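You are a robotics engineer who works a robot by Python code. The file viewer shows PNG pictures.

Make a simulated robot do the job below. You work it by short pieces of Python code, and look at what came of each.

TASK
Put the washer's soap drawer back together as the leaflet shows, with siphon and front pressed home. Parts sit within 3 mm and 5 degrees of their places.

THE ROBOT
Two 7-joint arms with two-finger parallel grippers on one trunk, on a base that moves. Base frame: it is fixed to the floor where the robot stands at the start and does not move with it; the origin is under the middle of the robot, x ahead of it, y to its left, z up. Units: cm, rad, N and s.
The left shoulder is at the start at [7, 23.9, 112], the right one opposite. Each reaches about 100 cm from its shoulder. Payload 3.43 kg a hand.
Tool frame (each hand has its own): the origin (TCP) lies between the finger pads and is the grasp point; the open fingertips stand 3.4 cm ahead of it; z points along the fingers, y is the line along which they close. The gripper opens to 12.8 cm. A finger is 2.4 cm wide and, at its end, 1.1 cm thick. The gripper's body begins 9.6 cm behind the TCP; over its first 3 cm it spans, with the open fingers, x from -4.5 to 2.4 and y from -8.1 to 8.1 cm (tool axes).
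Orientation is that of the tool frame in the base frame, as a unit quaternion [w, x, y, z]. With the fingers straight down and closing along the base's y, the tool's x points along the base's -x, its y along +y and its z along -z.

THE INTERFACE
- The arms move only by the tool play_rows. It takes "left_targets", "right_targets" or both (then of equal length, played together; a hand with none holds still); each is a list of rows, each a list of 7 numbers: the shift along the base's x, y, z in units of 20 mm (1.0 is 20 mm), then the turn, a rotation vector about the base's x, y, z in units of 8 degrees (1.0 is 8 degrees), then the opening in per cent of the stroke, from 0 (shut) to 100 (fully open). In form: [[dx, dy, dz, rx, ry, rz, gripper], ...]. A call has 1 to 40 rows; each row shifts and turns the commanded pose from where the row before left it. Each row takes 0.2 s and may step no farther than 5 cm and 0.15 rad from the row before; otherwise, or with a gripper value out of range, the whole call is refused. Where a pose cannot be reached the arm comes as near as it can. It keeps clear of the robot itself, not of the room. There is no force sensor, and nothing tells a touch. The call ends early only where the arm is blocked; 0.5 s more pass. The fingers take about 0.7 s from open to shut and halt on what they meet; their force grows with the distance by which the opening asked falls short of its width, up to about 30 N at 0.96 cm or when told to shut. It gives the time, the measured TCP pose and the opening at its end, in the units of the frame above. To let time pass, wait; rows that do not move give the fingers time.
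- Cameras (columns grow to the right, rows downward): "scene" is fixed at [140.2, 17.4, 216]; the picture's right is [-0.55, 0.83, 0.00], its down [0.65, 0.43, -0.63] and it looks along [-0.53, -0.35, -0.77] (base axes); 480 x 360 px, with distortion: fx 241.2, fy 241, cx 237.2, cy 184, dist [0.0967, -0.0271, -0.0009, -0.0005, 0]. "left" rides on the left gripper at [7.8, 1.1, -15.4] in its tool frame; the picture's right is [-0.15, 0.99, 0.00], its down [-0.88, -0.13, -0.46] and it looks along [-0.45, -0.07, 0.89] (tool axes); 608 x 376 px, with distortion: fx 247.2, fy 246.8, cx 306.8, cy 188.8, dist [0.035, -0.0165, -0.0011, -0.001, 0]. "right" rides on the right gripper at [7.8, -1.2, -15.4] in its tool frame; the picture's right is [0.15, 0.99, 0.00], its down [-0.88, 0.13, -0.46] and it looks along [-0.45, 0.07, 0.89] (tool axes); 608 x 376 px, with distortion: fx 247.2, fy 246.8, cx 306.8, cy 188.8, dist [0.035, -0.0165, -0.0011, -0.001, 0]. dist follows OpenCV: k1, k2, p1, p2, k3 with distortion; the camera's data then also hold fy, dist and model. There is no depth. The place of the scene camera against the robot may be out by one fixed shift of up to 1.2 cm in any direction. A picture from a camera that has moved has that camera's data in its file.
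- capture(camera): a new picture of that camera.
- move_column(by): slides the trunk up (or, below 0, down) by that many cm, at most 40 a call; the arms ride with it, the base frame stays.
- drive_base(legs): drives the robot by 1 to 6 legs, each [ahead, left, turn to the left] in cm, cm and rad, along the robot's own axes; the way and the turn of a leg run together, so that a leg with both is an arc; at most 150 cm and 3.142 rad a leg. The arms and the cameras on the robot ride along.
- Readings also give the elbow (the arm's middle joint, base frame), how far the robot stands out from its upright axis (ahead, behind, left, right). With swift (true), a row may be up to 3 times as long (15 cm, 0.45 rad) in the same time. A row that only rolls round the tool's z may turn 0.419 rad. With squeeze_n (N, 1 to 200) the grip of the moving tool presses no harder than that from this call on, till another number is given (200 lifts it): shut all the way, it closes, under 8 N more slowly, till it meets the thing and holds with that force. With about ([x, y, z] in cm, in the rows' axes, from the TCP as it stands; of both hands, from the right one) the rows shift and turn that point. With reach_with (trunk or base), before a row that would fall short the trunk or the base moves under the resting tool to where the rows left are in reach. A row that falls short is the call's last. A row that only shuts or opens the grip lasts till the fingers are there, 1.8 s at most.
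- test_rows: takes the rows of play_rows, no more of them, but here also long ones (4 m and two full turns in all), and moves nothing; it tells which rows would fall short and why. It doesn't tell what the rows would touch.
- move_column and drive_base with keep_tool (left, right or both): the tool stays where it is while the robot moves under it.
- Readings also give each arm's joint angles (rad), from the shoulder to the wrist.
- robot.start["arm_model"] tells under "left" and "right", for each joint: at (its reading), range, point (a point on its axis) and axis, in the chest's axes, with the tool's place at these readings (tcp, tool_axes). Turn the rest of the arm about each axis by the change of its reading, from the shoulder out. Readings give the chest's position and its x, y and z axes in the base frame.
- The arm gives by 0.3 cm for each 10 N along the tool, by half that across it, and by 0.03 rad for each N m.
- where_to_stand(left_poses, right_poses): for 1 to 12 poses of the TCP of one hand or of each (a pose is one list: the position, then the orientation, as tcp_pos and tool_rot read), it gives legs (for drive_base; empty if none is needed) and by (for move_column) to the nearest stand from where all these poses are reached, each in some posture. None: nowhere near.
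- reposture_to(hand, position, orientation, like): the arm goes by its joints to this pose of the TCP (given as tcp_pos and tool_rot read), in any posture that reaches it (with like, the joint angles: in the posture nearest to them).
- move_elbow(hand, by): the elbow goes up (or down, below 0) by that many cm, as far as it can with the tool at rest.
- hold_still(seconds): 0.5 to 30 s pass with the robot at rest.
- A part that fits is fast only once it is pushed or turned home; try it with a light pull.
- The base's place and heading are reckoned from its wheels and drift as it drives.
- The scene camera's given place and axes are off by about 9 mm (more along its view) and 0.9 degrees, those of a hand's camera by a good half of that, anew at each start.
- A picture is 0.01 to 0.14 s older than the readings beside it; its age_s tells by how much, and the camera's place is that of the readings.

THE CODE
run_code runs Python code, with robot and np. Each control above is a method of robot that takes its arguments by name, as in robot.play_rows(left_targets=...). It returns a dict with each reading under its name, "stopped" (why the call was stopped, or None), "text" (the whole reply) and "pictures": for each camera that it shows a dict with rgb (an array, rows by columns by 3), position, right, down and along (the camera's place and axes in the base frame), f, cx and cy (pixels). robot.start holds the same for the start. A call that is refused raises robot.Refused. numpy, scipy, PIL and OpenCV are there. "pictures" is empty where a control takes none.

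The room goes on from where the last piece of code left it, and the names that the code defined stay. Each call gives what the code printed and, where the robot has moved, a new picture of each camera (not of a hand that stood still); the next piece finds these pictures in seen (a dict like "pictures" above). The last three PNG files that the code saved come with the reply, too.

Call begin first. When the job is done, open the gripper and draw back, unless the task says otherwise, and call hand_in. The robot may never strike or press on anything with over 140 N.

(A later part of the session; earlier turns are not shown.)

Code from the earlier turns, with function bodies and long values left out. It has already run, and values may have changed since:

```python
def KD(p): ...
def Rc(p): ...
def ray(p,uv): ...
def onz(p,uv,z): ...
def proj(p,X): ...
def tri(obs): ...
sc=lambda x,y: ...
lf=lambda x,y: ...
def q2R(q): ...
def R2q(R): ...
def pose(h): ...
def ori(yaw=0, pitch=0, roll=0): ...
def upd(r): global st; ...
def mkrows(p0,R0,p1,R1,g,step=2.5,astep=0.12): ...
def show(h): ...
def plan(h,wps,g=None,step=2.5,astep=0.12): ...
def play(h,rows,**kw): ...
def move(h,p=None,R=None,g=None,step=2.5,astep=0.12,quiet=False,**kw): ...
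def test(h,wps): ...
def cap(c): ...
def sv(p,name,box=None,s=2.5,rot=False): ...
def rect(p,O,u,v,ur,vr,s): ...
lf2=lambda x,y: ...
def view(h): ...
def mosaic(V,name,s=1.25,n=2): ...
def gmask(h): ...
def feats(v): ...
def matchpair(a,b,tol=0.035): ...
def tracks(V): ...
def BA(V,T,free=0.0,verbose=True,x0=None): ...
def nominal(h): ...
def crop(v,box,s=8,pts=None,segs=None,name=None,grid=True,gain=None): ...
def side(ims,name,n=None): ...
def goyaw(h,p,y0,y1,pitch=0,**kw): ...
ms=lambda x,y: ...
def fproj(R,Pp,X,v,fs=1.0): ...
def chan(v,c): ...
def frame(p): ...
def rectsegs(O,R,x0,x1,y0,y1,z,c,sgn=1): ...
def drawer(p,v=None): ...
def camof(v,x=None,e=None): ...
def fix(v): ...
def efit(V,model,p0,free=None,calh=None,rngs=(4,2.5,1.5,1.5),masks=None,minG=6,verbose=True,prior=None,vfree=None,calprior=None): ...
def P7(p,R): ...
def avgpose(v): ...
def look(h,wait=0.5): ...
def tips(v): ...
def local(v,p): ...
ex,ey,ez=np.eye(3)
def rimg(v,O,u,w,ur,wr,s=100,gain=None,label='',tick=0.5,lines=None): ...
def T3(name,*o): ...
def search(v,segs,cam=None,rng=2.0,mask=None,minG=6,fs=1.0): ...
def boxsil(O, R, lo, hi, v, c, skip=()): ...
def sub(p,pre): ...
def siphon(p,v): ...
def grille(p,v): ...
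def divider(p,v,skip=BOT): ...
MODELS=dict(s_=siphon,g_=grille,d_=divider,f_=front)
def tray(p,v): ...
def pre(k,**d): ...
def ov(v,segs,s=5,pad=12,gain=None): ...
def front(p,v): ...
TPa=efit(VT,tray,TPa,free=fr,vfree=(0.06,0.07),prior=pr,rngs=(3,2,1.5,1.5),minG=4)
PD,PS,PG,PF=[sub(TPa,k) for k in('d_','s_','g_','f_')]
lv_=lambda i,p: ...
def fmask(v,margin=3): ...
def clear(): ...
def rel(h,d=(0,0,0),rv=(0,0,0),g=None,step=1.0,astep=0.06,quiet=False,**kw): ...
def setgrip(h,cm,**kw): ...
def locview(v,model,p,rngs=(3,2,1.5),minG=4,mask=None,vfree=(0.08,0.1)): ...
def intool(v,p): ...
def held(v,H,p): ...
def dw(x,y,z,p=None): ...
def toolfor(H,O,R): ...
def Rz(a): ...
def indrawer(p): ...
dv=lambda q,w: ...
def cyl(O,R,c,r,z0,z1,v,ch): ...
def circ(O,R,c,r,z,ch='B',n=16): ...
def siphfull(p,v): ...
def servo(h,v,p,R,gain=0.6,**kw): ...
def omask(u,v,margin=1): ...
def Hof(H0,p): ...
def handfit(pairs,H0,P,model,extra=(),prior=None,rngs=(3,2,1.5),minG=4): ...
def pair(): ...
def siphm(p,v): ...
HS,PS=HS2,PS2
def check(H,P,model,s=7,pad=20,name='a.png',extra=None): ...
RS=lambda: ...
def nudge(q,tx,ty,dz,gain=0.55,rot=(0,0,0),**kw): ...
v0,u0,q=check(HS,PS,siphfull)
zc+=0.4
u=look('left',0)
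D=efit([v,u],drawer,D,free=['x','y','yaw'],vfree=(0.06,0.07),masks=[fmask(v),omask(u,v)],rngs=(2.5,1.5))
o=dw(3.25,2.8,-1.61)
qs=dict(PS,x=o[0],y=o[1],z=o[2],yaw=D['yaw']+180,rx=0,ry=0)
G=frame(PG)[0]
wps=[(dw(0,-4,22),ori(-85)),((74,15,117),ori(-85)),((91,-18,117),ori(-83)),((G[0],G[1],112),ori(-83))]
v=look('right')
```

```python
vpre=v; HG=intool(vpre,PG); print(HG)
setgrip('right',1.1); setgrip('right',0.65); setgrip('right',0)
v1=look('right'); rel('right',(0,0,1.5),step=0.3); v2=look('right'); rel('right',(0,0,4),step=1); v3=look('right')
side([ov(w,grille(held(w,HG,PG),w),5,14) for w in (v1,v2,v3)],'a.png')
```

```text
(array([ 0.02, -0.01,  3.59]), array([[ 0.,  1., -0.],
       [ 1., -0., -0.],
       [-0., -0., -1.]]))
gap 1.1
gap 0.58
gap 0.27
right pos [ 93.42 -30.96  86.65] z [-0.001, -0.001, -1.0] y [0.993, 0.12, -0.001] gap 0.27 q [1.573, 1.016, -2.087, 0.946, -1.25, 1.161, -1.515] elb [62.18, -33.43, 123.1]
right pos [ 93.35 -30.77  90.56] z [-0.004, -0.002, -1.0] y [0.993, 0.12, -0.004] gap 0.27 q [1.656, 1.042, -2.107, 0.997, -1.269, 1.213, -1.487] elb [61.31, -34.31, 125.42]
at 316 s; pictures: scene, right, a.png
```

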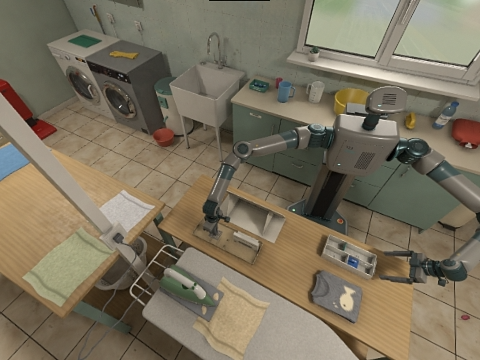

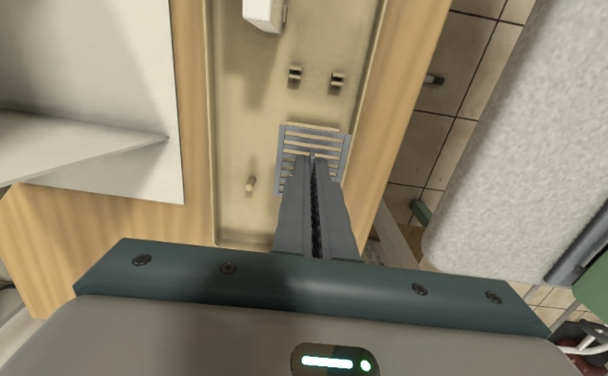

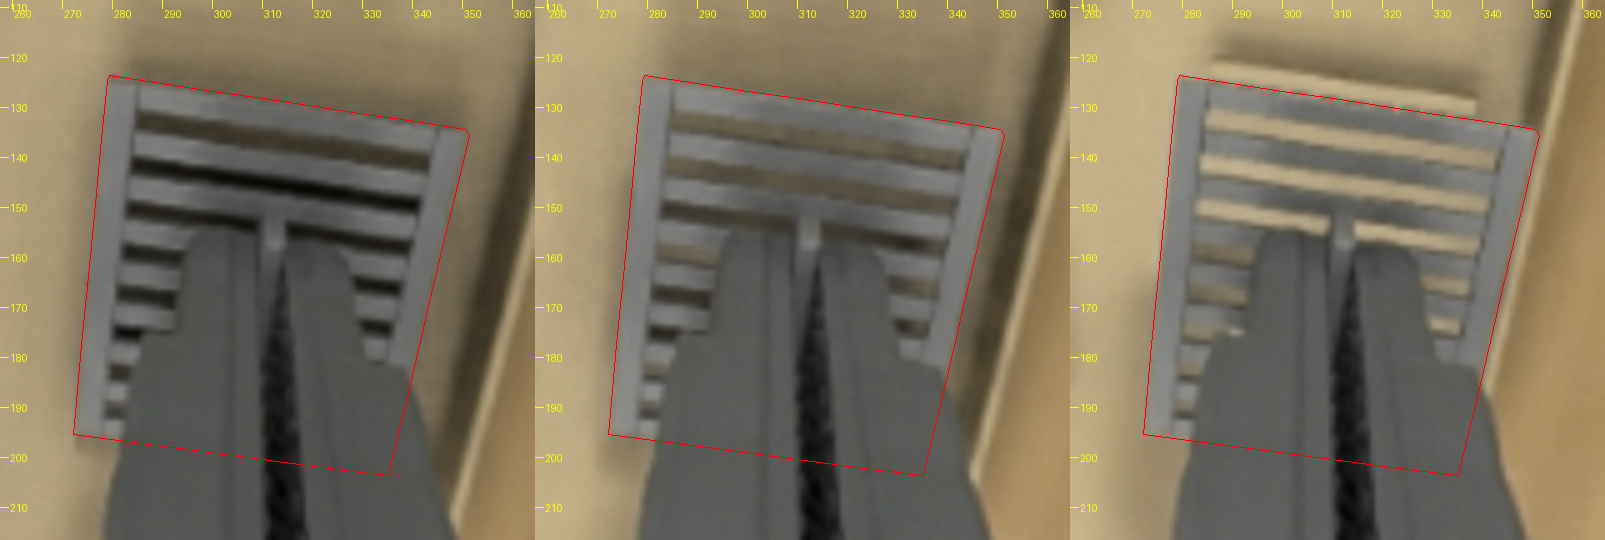

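```python
move('right',(92,-28,117),ori(-83))
wps=[((90,-15,118),ori(-100)),((74,15,118),ori(-150)),(dw(0,2,22),ori(-175)),(dw(0,6,9),ori(-175))]
test('right',wps)
play('right',plan('right',wps)); show('right')
GV=[pair()]
move('left',dw(0,25,5),ori(275,45))
move('right',dw(3.25,8.95,7),ori(-85)); GV.append(pair())
side([ov(w,grille(held(v,HG,PG),w),6,14) for v,u in GV for w in (v,u)],'a.png',2)
```

```text
right pos [ 92.23 -28.18 117.  ] z [-0.003, -0.0, -1.0] y [0.992, 0.126, -0.003] gap 0.27 q [2.093, 1.042, -2.044, 1.075, -1.339, 1.677, -1.398] elb [58.51, -34.6, 136.25]
every row is in reach
right pos [59.91 42.36 94.5 ] z [0.002, -0.006, -1.0] y [0.094, -0.996, 0.006] gap 0.27 q [1.864, -0.157, -2.155, 1.532, -1.199, 0.988, 1.709] elb [63.09, 13.68, 135.81]
e [ 0.02 -0.05  0.03 -0.08 -0.02 -0.11] [-0.1  -0.11  0.01  0.05  0.03 -0.04]
left pos [58.51 61.37 90.56] z [0.067, -0.705, -0.706] y [0.996, 0.09, 0.006] gap 12.8 q [1.155, 1.025, -1.424, 1.442, -0.946, 1.258, 1.534] elb [23.63, 78.04, 116.01]
right pos [63.21 45.93 92.36] z [-0.004, 0.001, -1.0] y [0.997, 0.078, -0.004] gap 0.27 q [1.679, -0.154, -2.007, 1.321, -1.342, 1.161, 0.068] elb [64.19, 13.81, 128.85]
e [-0.02 -0.05 -0.   -0.01 -0.01 -0.07] [-0.08 -0.06  0.01  0.02  0.04 -0.03]
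at 333 s; pictures: scene, right, left, a.png
```

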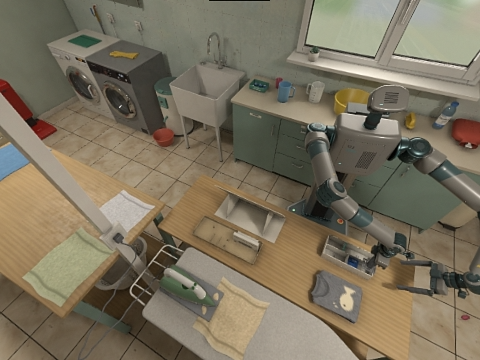

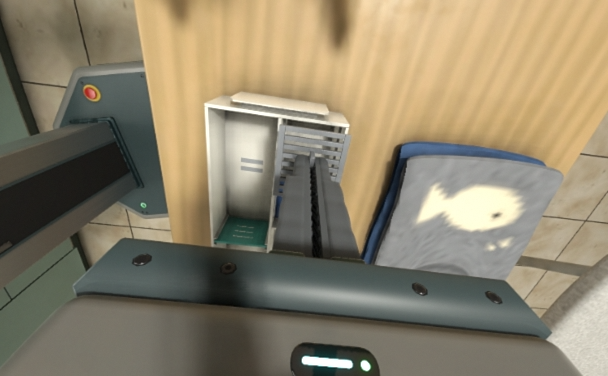

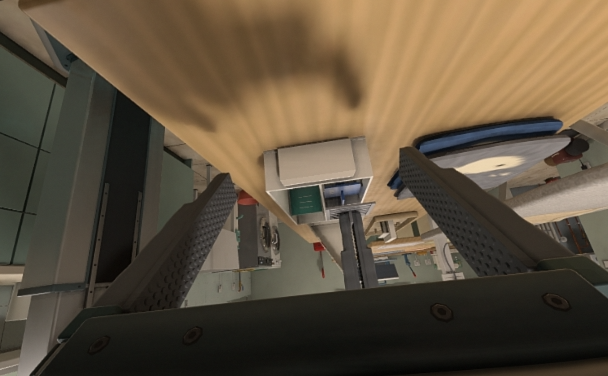

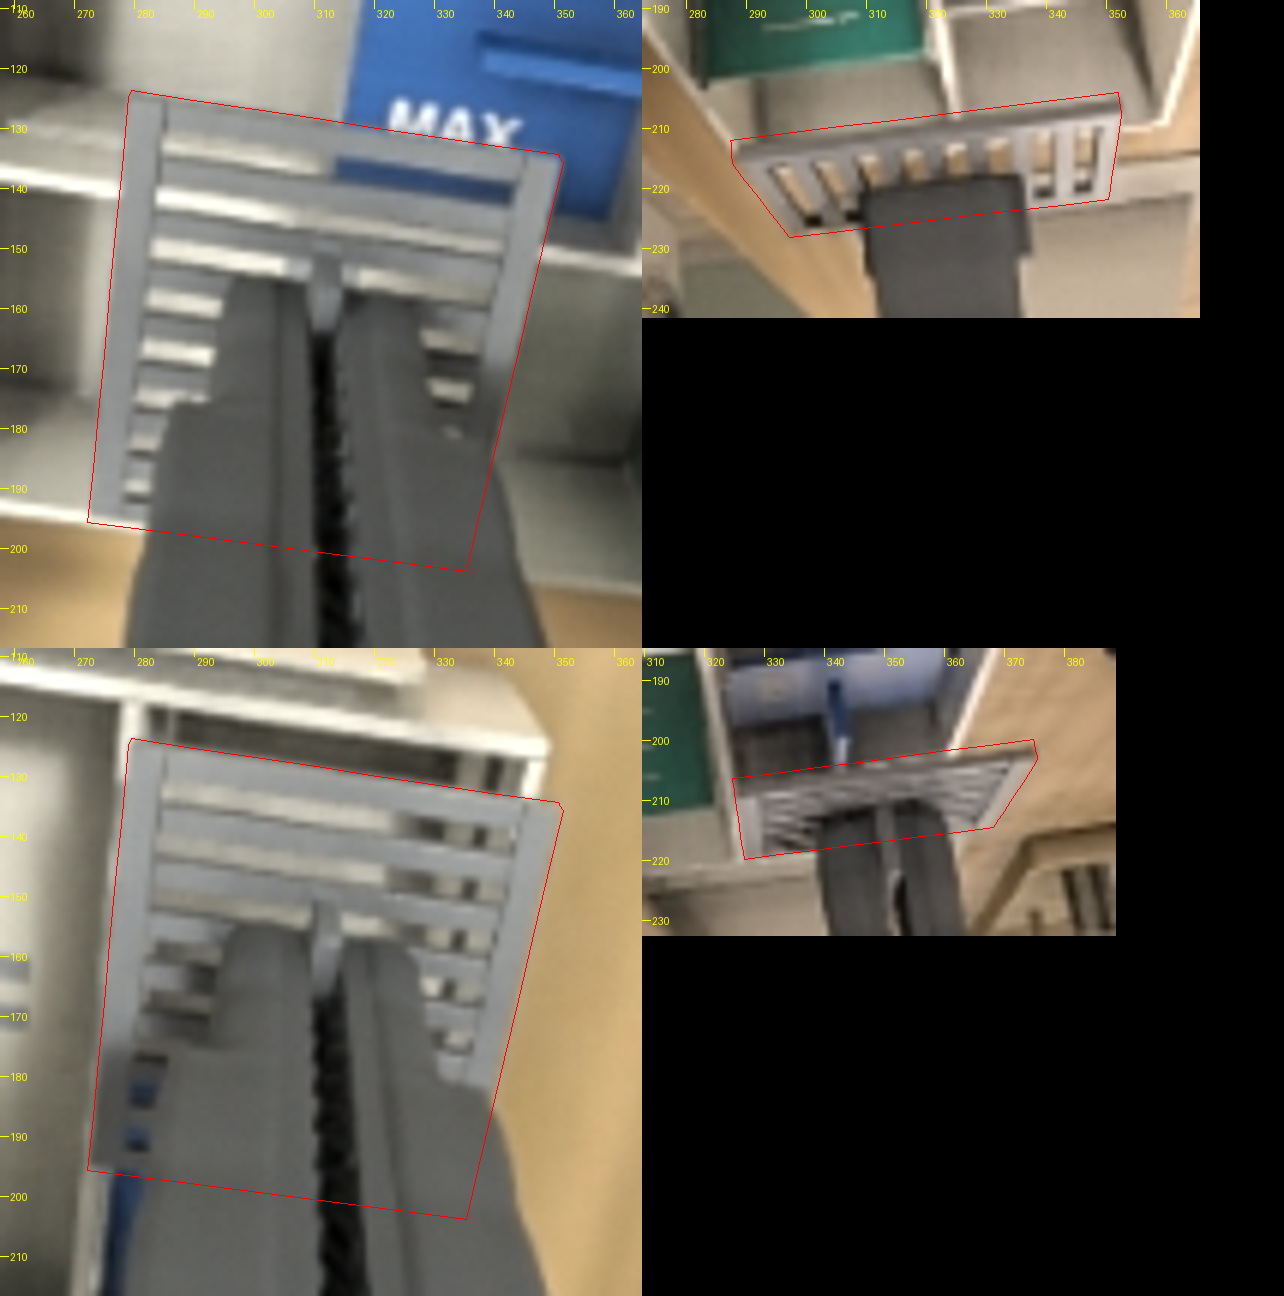

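```python
PG['t']=0.33; PG['W']=5.75; PG['L']=6.35
v=GV[-1][0]
servo('right',v,*toolfor(HG,dw(3.25,8.95,1.2),Rz(D['yaw'])),step=0.6); v,u,q=check(HG,PG,grille)
nudge(q,3.25,8.95,-0.55,step=0.2); v,u,q=check(HG,PG,grille,name='b.png')
```

```text
servo [-0.01 -0.16 -2.08] [0.02 0.1  0.36]
right pos [62.97 45.69 90.2 ] z [0.0, 0.0, -1.0] y [0.997, 0.078, 0.0] gap 0.27 q [1.648, -0.161, -2.026, 1.311, -1.365, 1.141, 0.072] elb [63.98, 14.41, 127.6]
e [ 0.   -0.07 -0.05  0.   -0.02 -0.03] [-0.08 -0.07  0.01  0.03  0.05 -0.05]
held (array([3.15, 8.89, 1.08]), array([-0.01, -0.1 , -0.44]))
nudge [ 0.05  0.04 -0.55]
e [ 0.07 -0.03 -0.01  0.   -0.04 -0.18] [-0.05  0.01  0.03  0.02  0.01 -0.06]
held (array([3.27, 8.97, 0.6 ]), array([-0.05, -0.14, -0.5 ]))
at 337 s; pictures: scene, right, a.png, b.png
```

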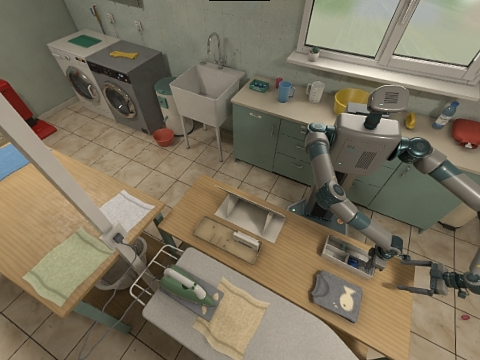

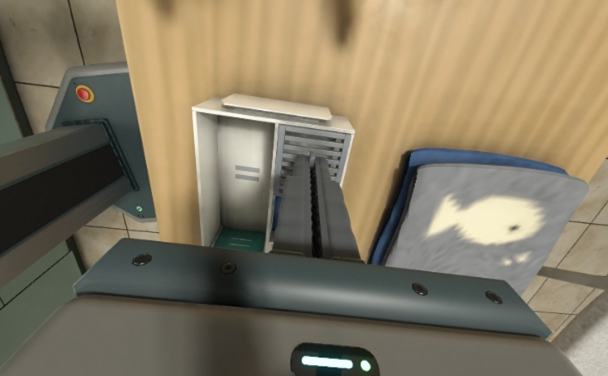

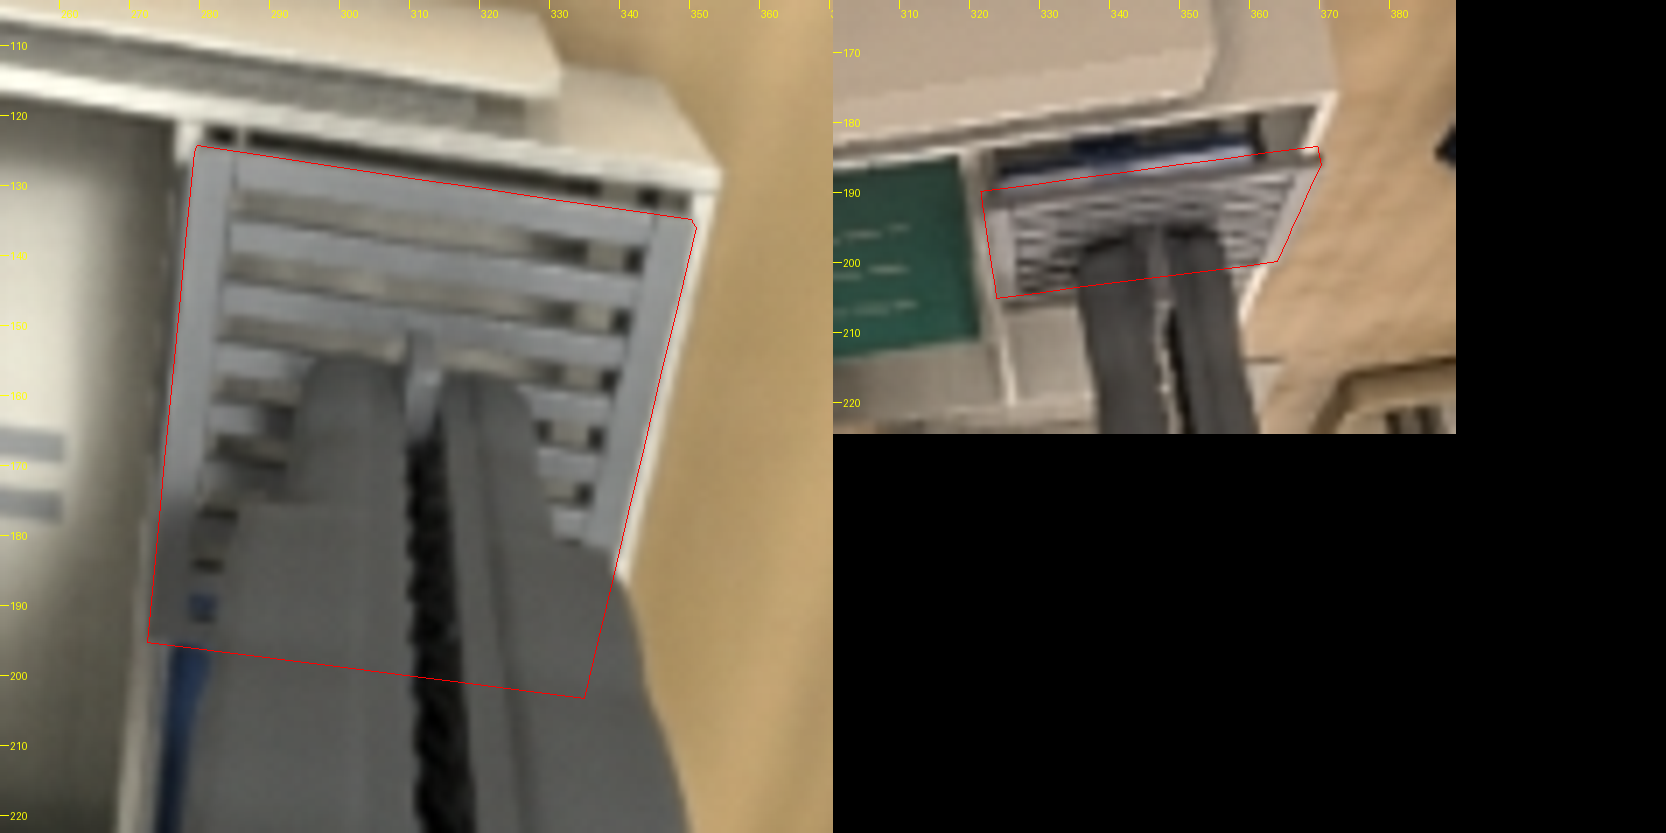

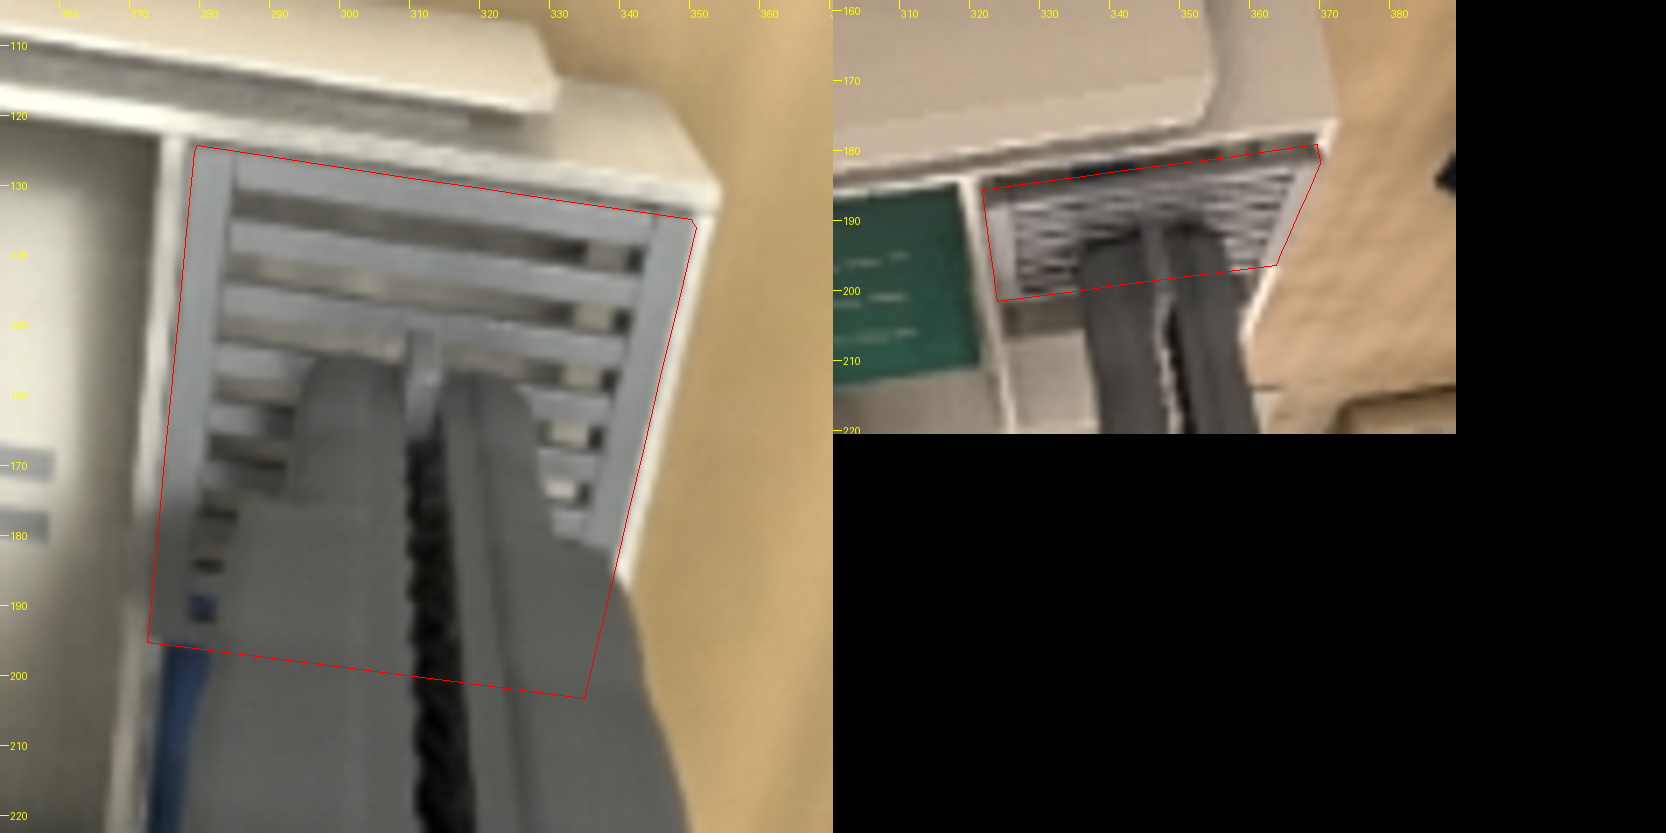

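```python
nudge(q,3.25,8.92,0,rot=(0,0,0.45)); v,u,q=check(HG,PG,grille)
for dz in(-0.5,-0.6,-0.55):
    z0=indrawer(q)[0][2]
    nudge(q,3.25,8.94,dz,step=0.12,gain=0.4); v,u,q=check(HG,PG,grille)
    if indrawer(q)[0][2]>z0+dz+0.17: print('caught'); break
```

```text
nudge [-0.01 -0.03  0.  ]
e [ 0.08 -0.11 -0.02 -0.03 -0.04 -0.06] [-0.06 -0.03  0.01  0.01  0.03 -0.05]
held (array([3.35, 8.89, 0.66]), array([-0.13, -0.04,  0.05]))
nudge [-0.04  0.02 -0.5 ]
e [ 0.02 -0.1  -0.06 -0.02 -0.   -0.04] [-0.07 -0.06  0.    0.01  0.04 -0.05]
held (array([3.23, 8.84, 0.18]), array([-0.13, -0.03,  0.04]))
nudge [ 0.01  0.04 -0.6 ]
e [ 0.03 -0.02 -0.05  0.02 -0.02  0.  ] [-0.08 -0.06  0.01  0.01  0.03 -0.05]
held (array([ 3.31,  8.92, -0.42]), array([-0.07, -0.06,  0.04]))
nudge [-0.03  0.01 -0.55]
e [-0.03 -0.09 -0.05 -0.01 -0.02 -0.02] [-0.07 -0.05  0.    0.01  0.03 -0.05]
held (array([ 3.22,  8.89, -0.98]), array([-0.13, -0.01,  0.05]))
at 343 s; pictures: scene, right, a.png
```

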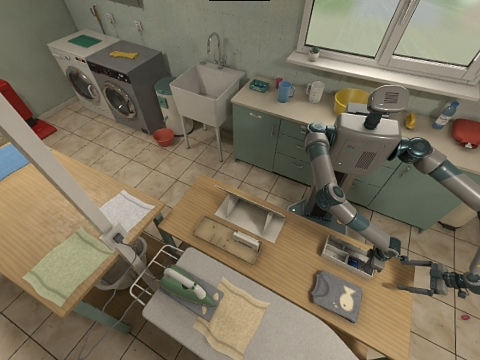

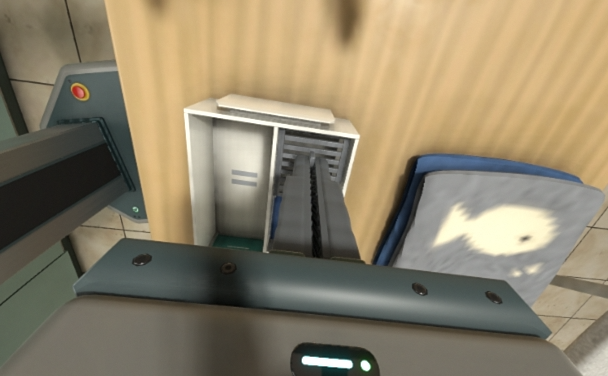

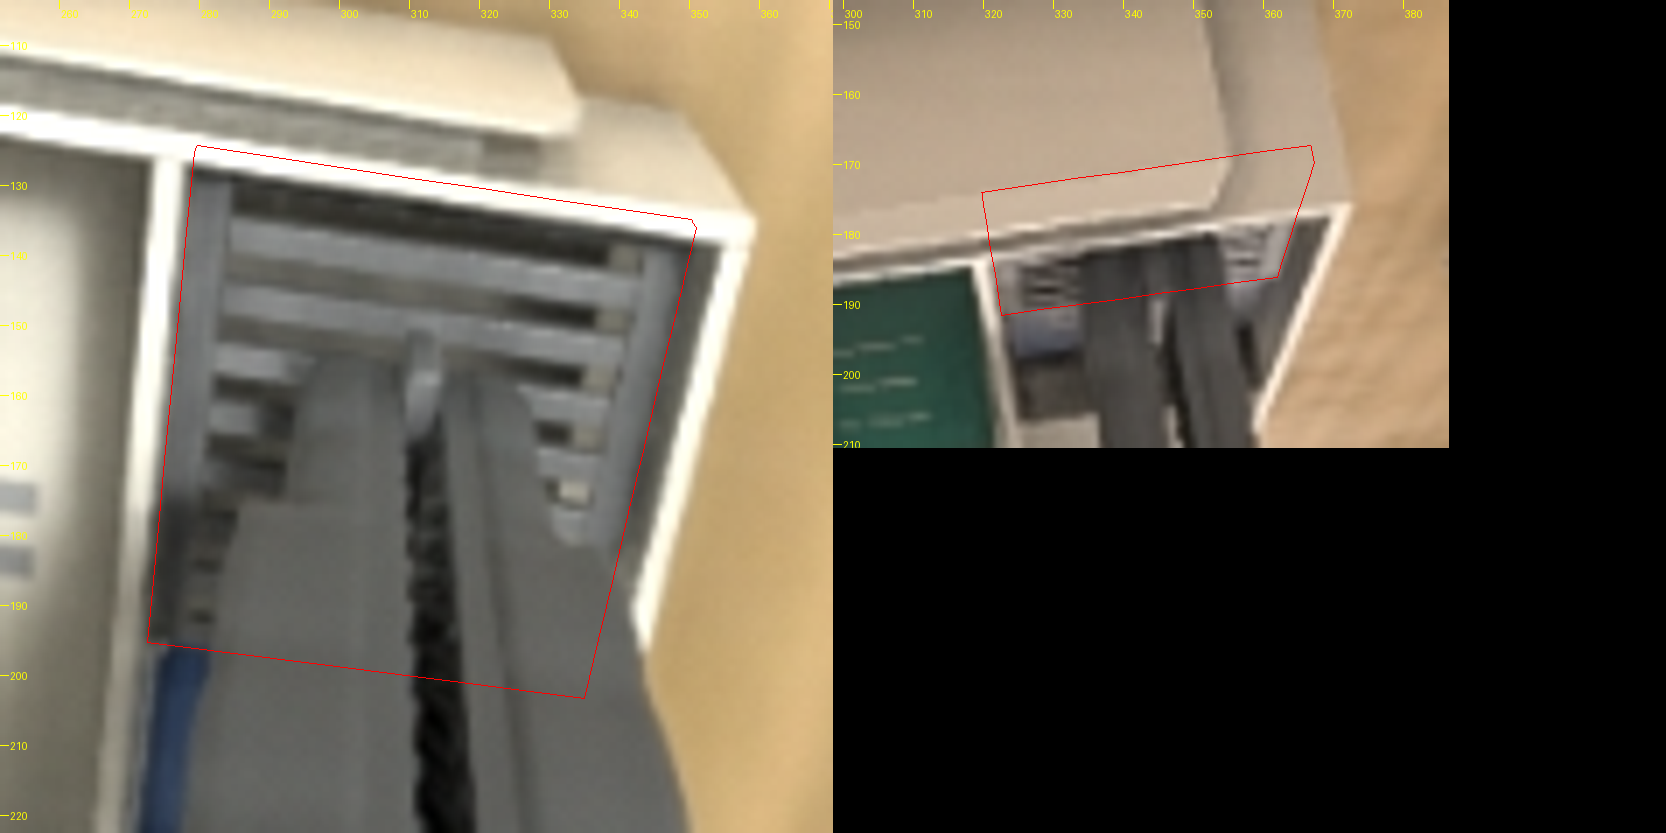

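```python
for dz in(-0.3,-0.3,-0.2,-0.2):
    z0=indrawer(q)[0][2]
    nudge(q,3.25,8.95,dz,step=0.1,gain=0.4); v,u,q=check(HG,PG,grille)
    if indrawer(q)[0][2]>z0+dz+0.14: print('stopped'); break
```

```text
nudge [ 0.01  0.03 -0.3 ]
e [-0.01 -0.05 -0.01 -0.   -0.01 -0.03] [-0.06 -0.07  0.02  0.    0.02 -0.07]
held (array([ 3.26,  8.94, -1.34]), array([-0.11, -0.06,  0.02]))
nudge [-0.   0.  -0.3]
e [ 0.03 -0.12 -0.05 -0.02 -0.04 -0.05] [-0.07 -0.07  0.02  0.02  0.03 -0.07]
held (array([ 3.23,  8.95, -1.57]), array([-0.03, -0.08,  0.05]))
nudge [ 0.01  0.   -0.2 ]
e [ 0.03 -0.12 -0.05 -0.01 -0.05 -0.08] [-0.07 -0.07  0.02  0.03  0.03 -0.07]
held (array([ 3.22,  8.93, -1.58]), array([-0.03, -0.14, -0.01]))
stopped
at 348 s; pictures: scene, right, a.png
```

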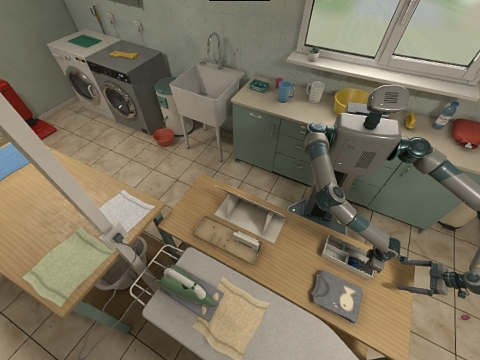

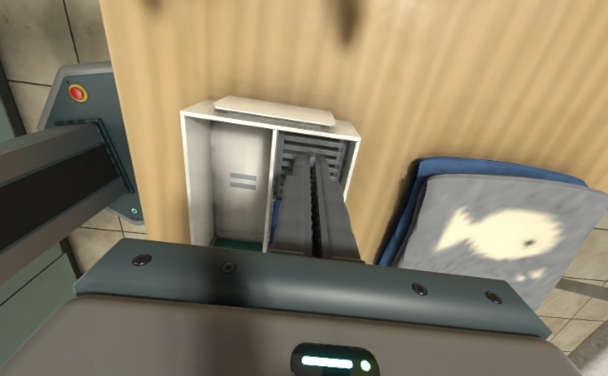

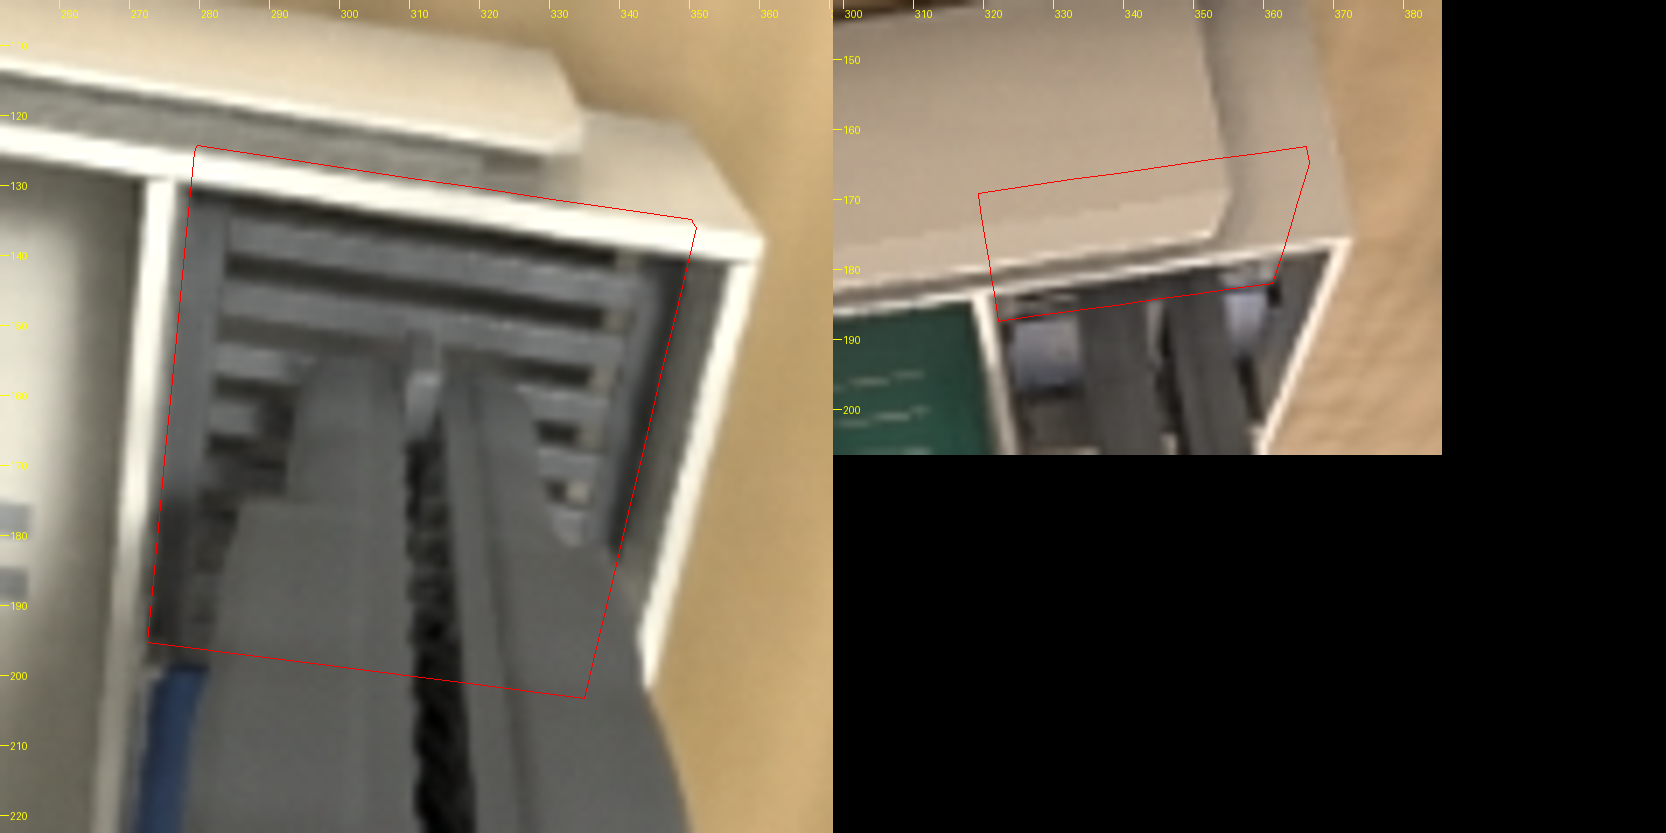

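```python
rel('right',(0,0,0.15),quiet=True); setgrip('right',1.7); rel('right',(0,0,3),step=0.6,quiet=True); rel('right',(0,0,4),step=1.5,quiet=True)
setgrip('right',12.8)
move('right',dw(2,1,9.5),ori(-85))
v=look('right'); u=look('left',0)
D=efit([v,u],drawer,D,free=['x','y','yaw'],vfree=(0.06,0.07),masks=[fmask(v),omask(u,v)],rngs=(2.5,1.5))
def R_(x0,x1,y0,y1): return [(x0,y0),(x1,y0),(x1,y1),(x0,y1),(x0,y0)]
rimg(local(v,D),(0,0,-1.6),ey,ex,(-5,14),(-7.5,7.5),70,lines=[R_(5.8,12.1,0.4,6.1),R_(0.2,5.4,0.4,6.1)],tick=1).save('a.png')
```

```text
gap 1.67
gap 12.82
right pos [62.36 37.64 95.  ] z [0.001, 0.01, -1.0] y [0.996, 0.086, 0.002] gap 12.82 q [1.751, 0.033, -2.016, 1.649, -1.417, 1.115, 0.195] elb [67.39, 6.53, 132.95]
x=60.549(0.051) y=36.618(0.053) yaw=5.073(0.063)
 n [397, 182] mad [0.07, 0.34]
at 355 s; pictures: scene, right, a.png
```

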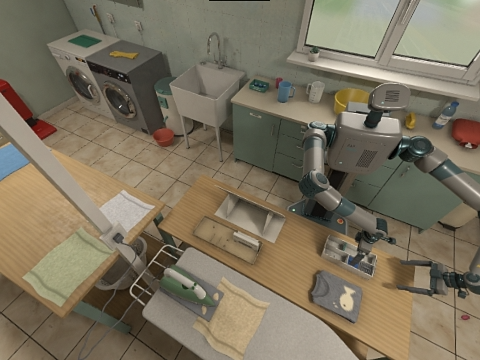

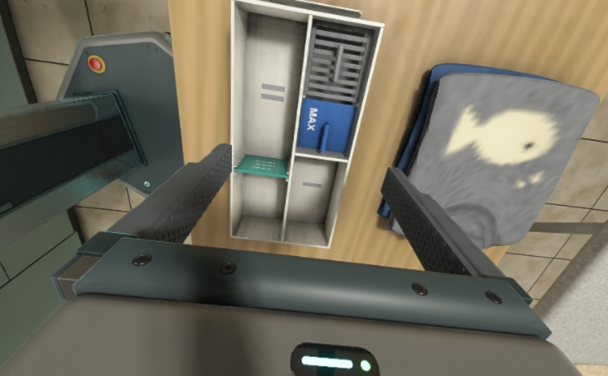

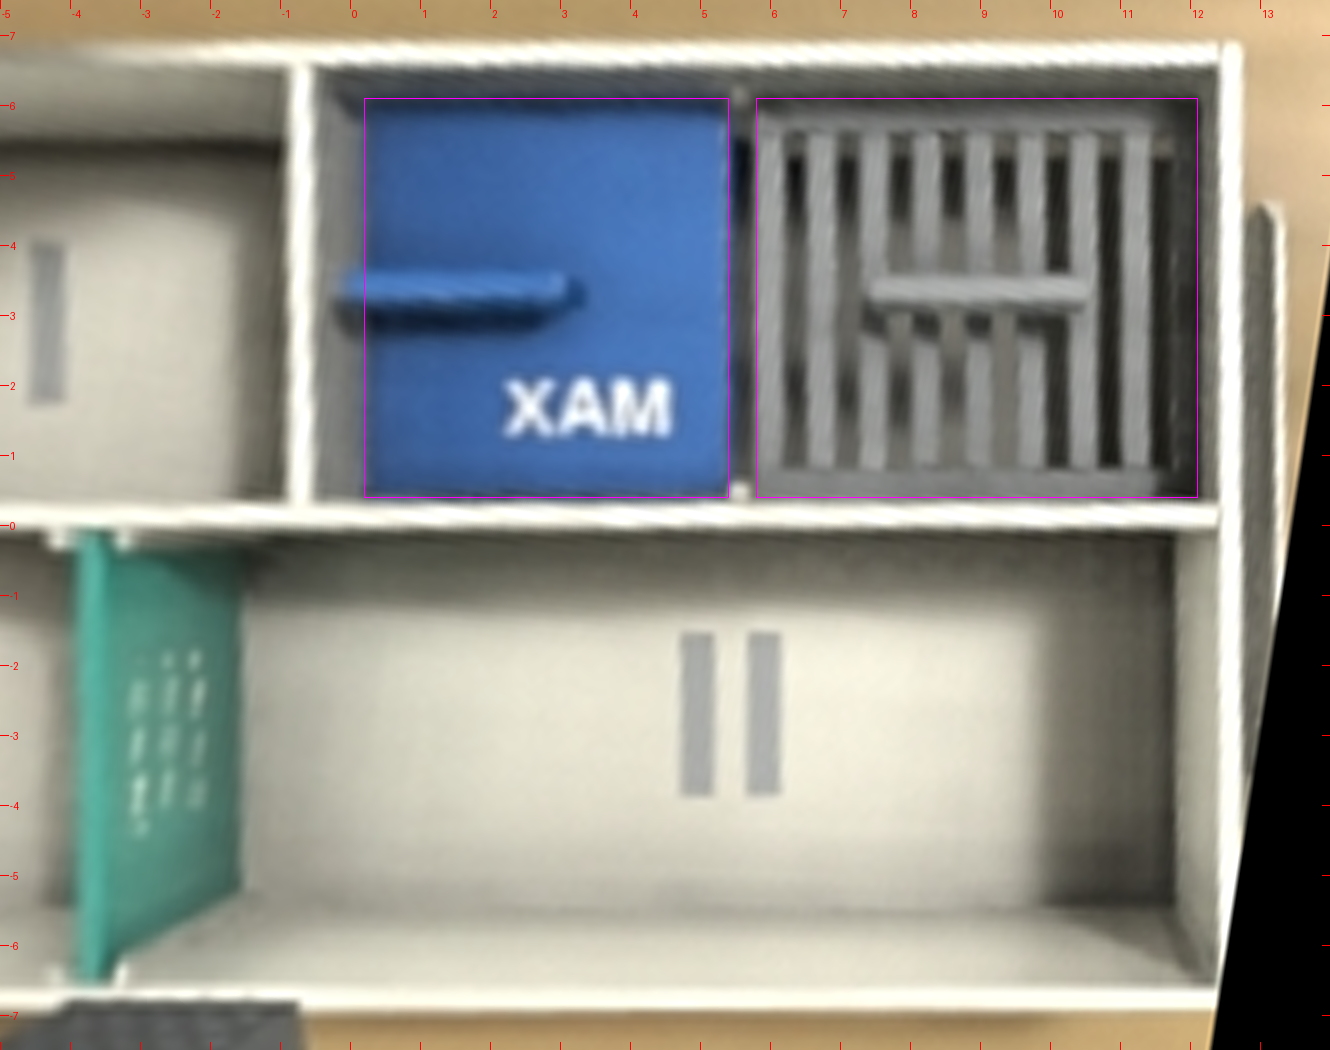

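```python
setgrip('right',3.6)
del MODELS['g_']
G=frame(PF)[0]
wps=[(dw(0,-4,22),ori(-85)),((76,15,117),ori(-85)),((88,-8,117),ori(-83)),((G[0]+1,G[1],112),ori(-83))]
test('right',wps+[(G+[0,0,1.7],ori(-83))])
play('right',plan('right',wps)); move('right',G+[0,0,10],ori(-83)); print(clear())
v=look('right'); locview(v,tray,TPa)
servo('right',v,G+[0,0,4.6],ori(-82.9)); v=look('right'); locview(v,tray,TPa); print(clear(),G)
side([ov(v,front(PF,v),4,25)],'a.png')
```

```text
gap 3.54
every row is in reach
right pos [ 86.54 -14.04  98.18] z [0.0, -0.003, -1.0] y [0.992, 0.127, -0.0] gap 3.54 q [1.803, 1.051, -2.054, 1.56, -1.452, 1.292, -0.918] elb [60.5, -34.62, 130.57]
18.4

 n [93] mad [0.08]
 e [ 0.06 -0.01 -0.01  0.01 -0.    0.02] TP [ 86.49 -13.98  98.07]
servo [-0.1  -0.09 -5.39] [ 0.08  0.05 -0.14]
right pos [ 86.32 -14.07  92.74] z [-0.001, -0.001, -1.0] y [0.993, 0.12, -0.001] gap 3.54 q [1.716, 1.04, -2.053, 1.543, -1.484, 1.215, -0.908] elb [61.35, -33.93, 128.15]

 n [98] mad [0.17]
 e [ 0.03 -0.02  0.07 -0.02  0.04  0.09] TP [ 86.32 -14.06  92.81]
14.1 [ 86.39 -14.07  88.08]
at 369 s; pictures: scene, right, a.png
```

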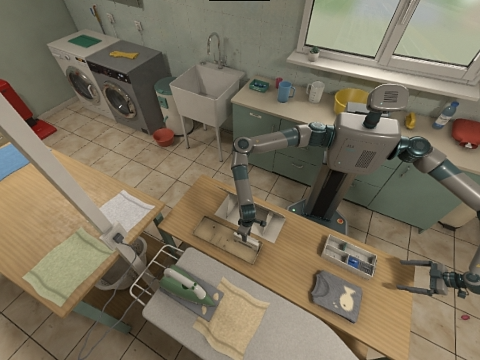

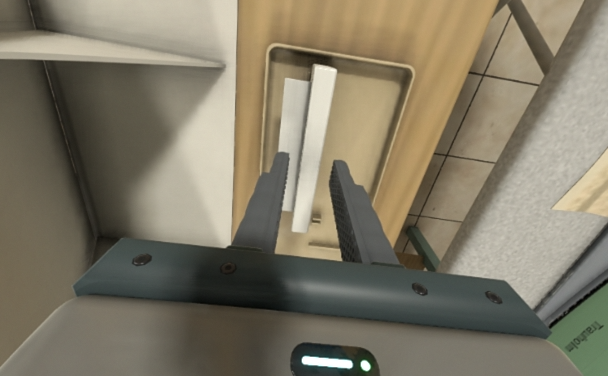

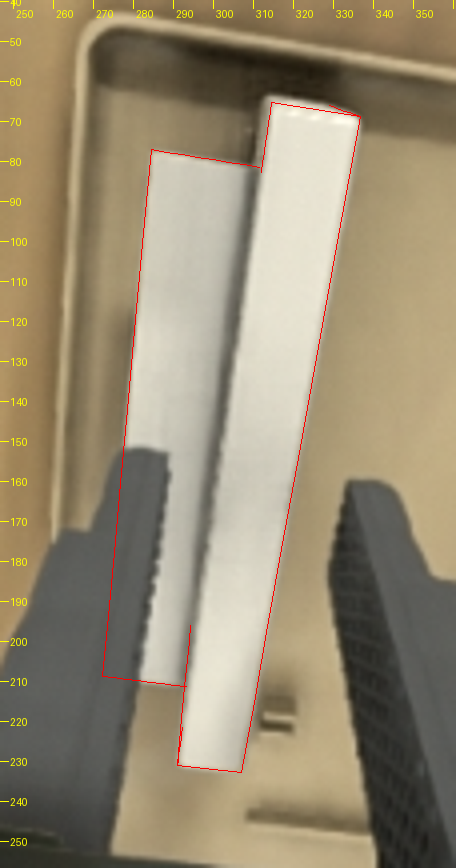

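```python
servo('right',v,G+[-0.02,0,1.72],ori(-82.9),step=0.5); v=look('right'); locview(v,tray,TPa); print(clear())
vpre=v; HF=intool(vpre,PF); print(HF)
setgrip('right',2.4); setgrip('right',1.9); setgrip('right',0)
v1=look('right'); rel('right',(0,0,1),step=0.2); v2=look('right')
side([ov(w,front(held(w,HF,PF),w),4,20) for w in (vpre,v1,v2)],'a.png')
```

```text
servo [ 0.04 -0.01 -3.01] [ 0.08 -0.18  0.38]
right pos [ 86.38 -14.01  89.83] z [-0.003, -0.003, -1.0] y [0.992, 0.128, -0.003] gap 3.54 q [1.656, 1.023, -2.054, 1.517, -1.499, 1.166, -0.916] elb [61.52, -33.42, 126.6]

 n [83] mad [0.18]
 e [-0.   -0.03  0.06 -0.01  0.04  0.07] TP [ 86.35 -14.    89.81]
11.8
(array([-0.07,  0.03,  1.73]), array([[-1., -0., -0.],
       [-0.,  1., -0.],
       [ 0., -0., -1.]]))
gap 2.35
gap 1.84
gap 1.69
right pos [ 86.42 -14.    90.74] z [-0.002, 0.004, -1.0] y [0.992, 0.126, -0.001] gap 1.69 q [1.67, 1.031, -2.046, 1.524, -1.496, 1.18, -0.918] elb [61.56, -33.75, 127.2]
at 376 s; pictures: scene, right, a.png
```

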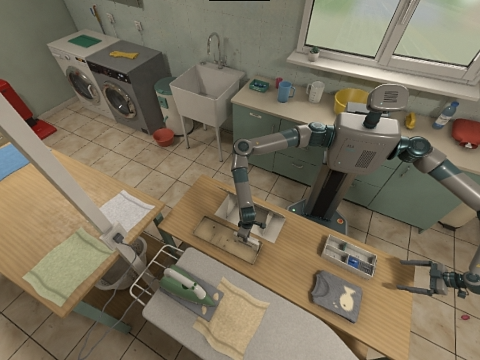

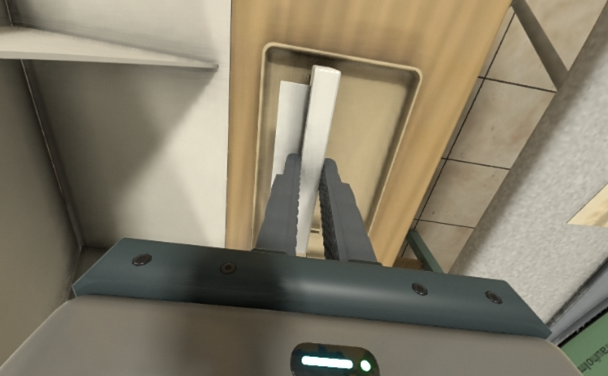

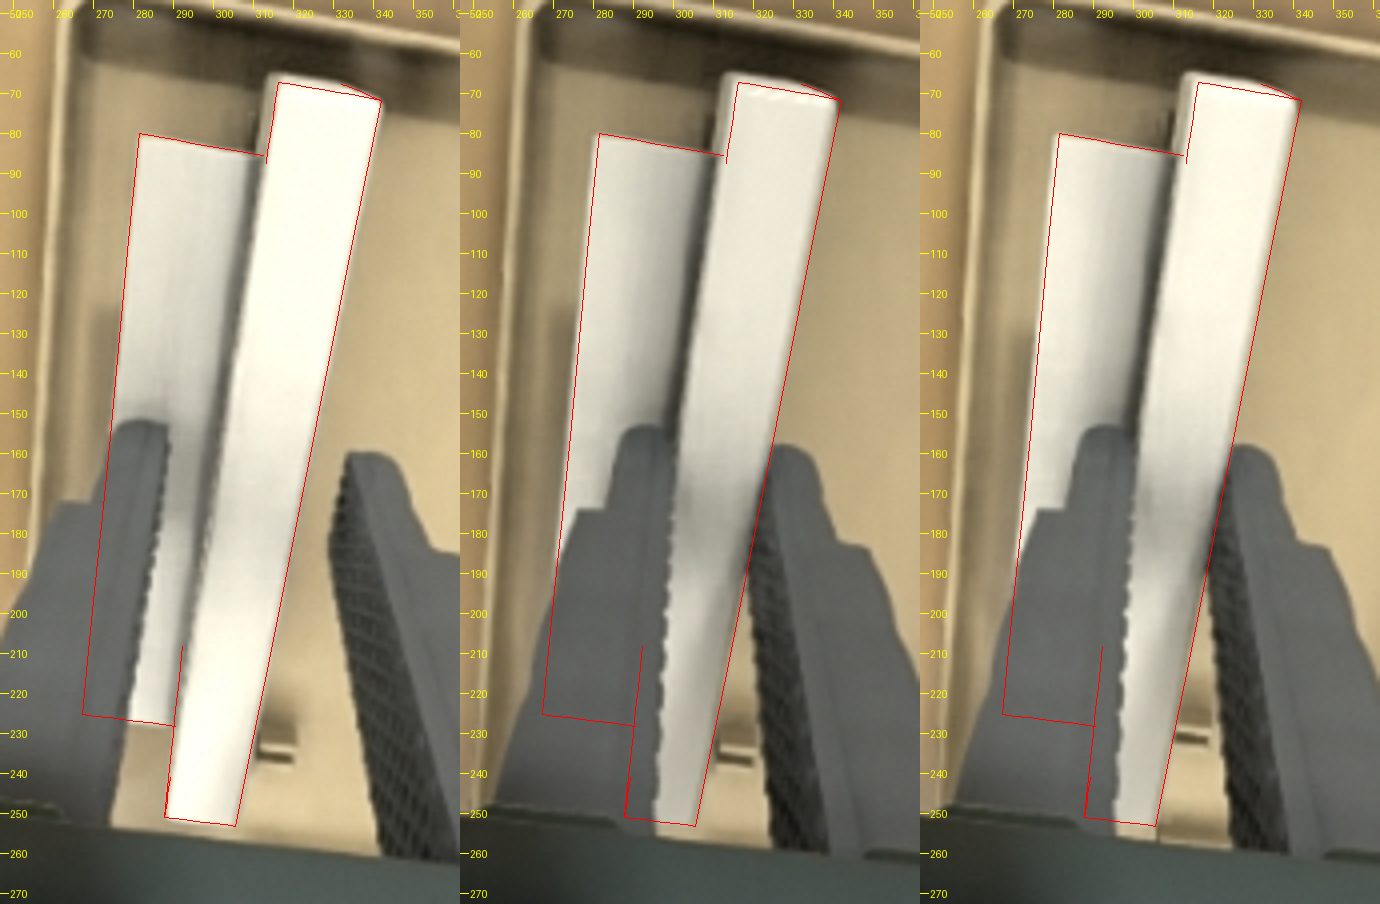

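```python
rel('right',(0,0,4),step=0.8,quiet=True)
move('right',(89,-13,120),ori(-83),step=2)
test('left',[(dw(0,25,9),ori(275,60))])
move('left',dw(0,25,9),ori(275,60))
wps=[((86,0,120),ori(-100)),((74,18,119),ori(-150)),(dw(0,4,24),ori(-175)),(dw(0,13,14),ori(-175))]
test('right',wps)
play('right',plan('right',wps,step=2)); show('right')
FV=[pair()]; v,u=FV[-1]
crop(u,(200,90,420,270),6.5,name='a.png',segs=[s[:2] for s in front(held(v,HF,PF),u) if s[3]])
```

```text
right pos [ 88.98 -12.83 120.02] z [-0.006, -0.0, -1.0] y [0.992, 0.126, -0.006] gap 1.69 q [2.066, 0.951, -1.908, 1.356, -1.309, 1.703, -1.009] elb [60.87, -31.76, 138.49]
every row is in reach
left pos [58.25 61.47 94.46] z [0.078, -0.86, -0.505] y [0.996, 0.089, 0.002] gap 12.8 q [1.079, 1.011, -1.33, 1.309, -0.709, 1.389, 1.389] elb [23.54, 77.62, 115.21]
every row is in reach
right pos [59.58 49.75 99.45] z [0.002, -0.004, -1.0] y [0.082, -0.997, 0.004] gap 1.69 q [1.857, -0.276, -2.065, 1.286, -1.112, 1.131, 1.621] elb [60.18, 17.94, 136.43]
e [ 0.07 -0.11  0.02 -0.03 -0.08 -0.08] [-0.03 -0.01 -0.   -0.08  0.   -0.04]
at 392 s; pictures: scene, right, left, a.png
```

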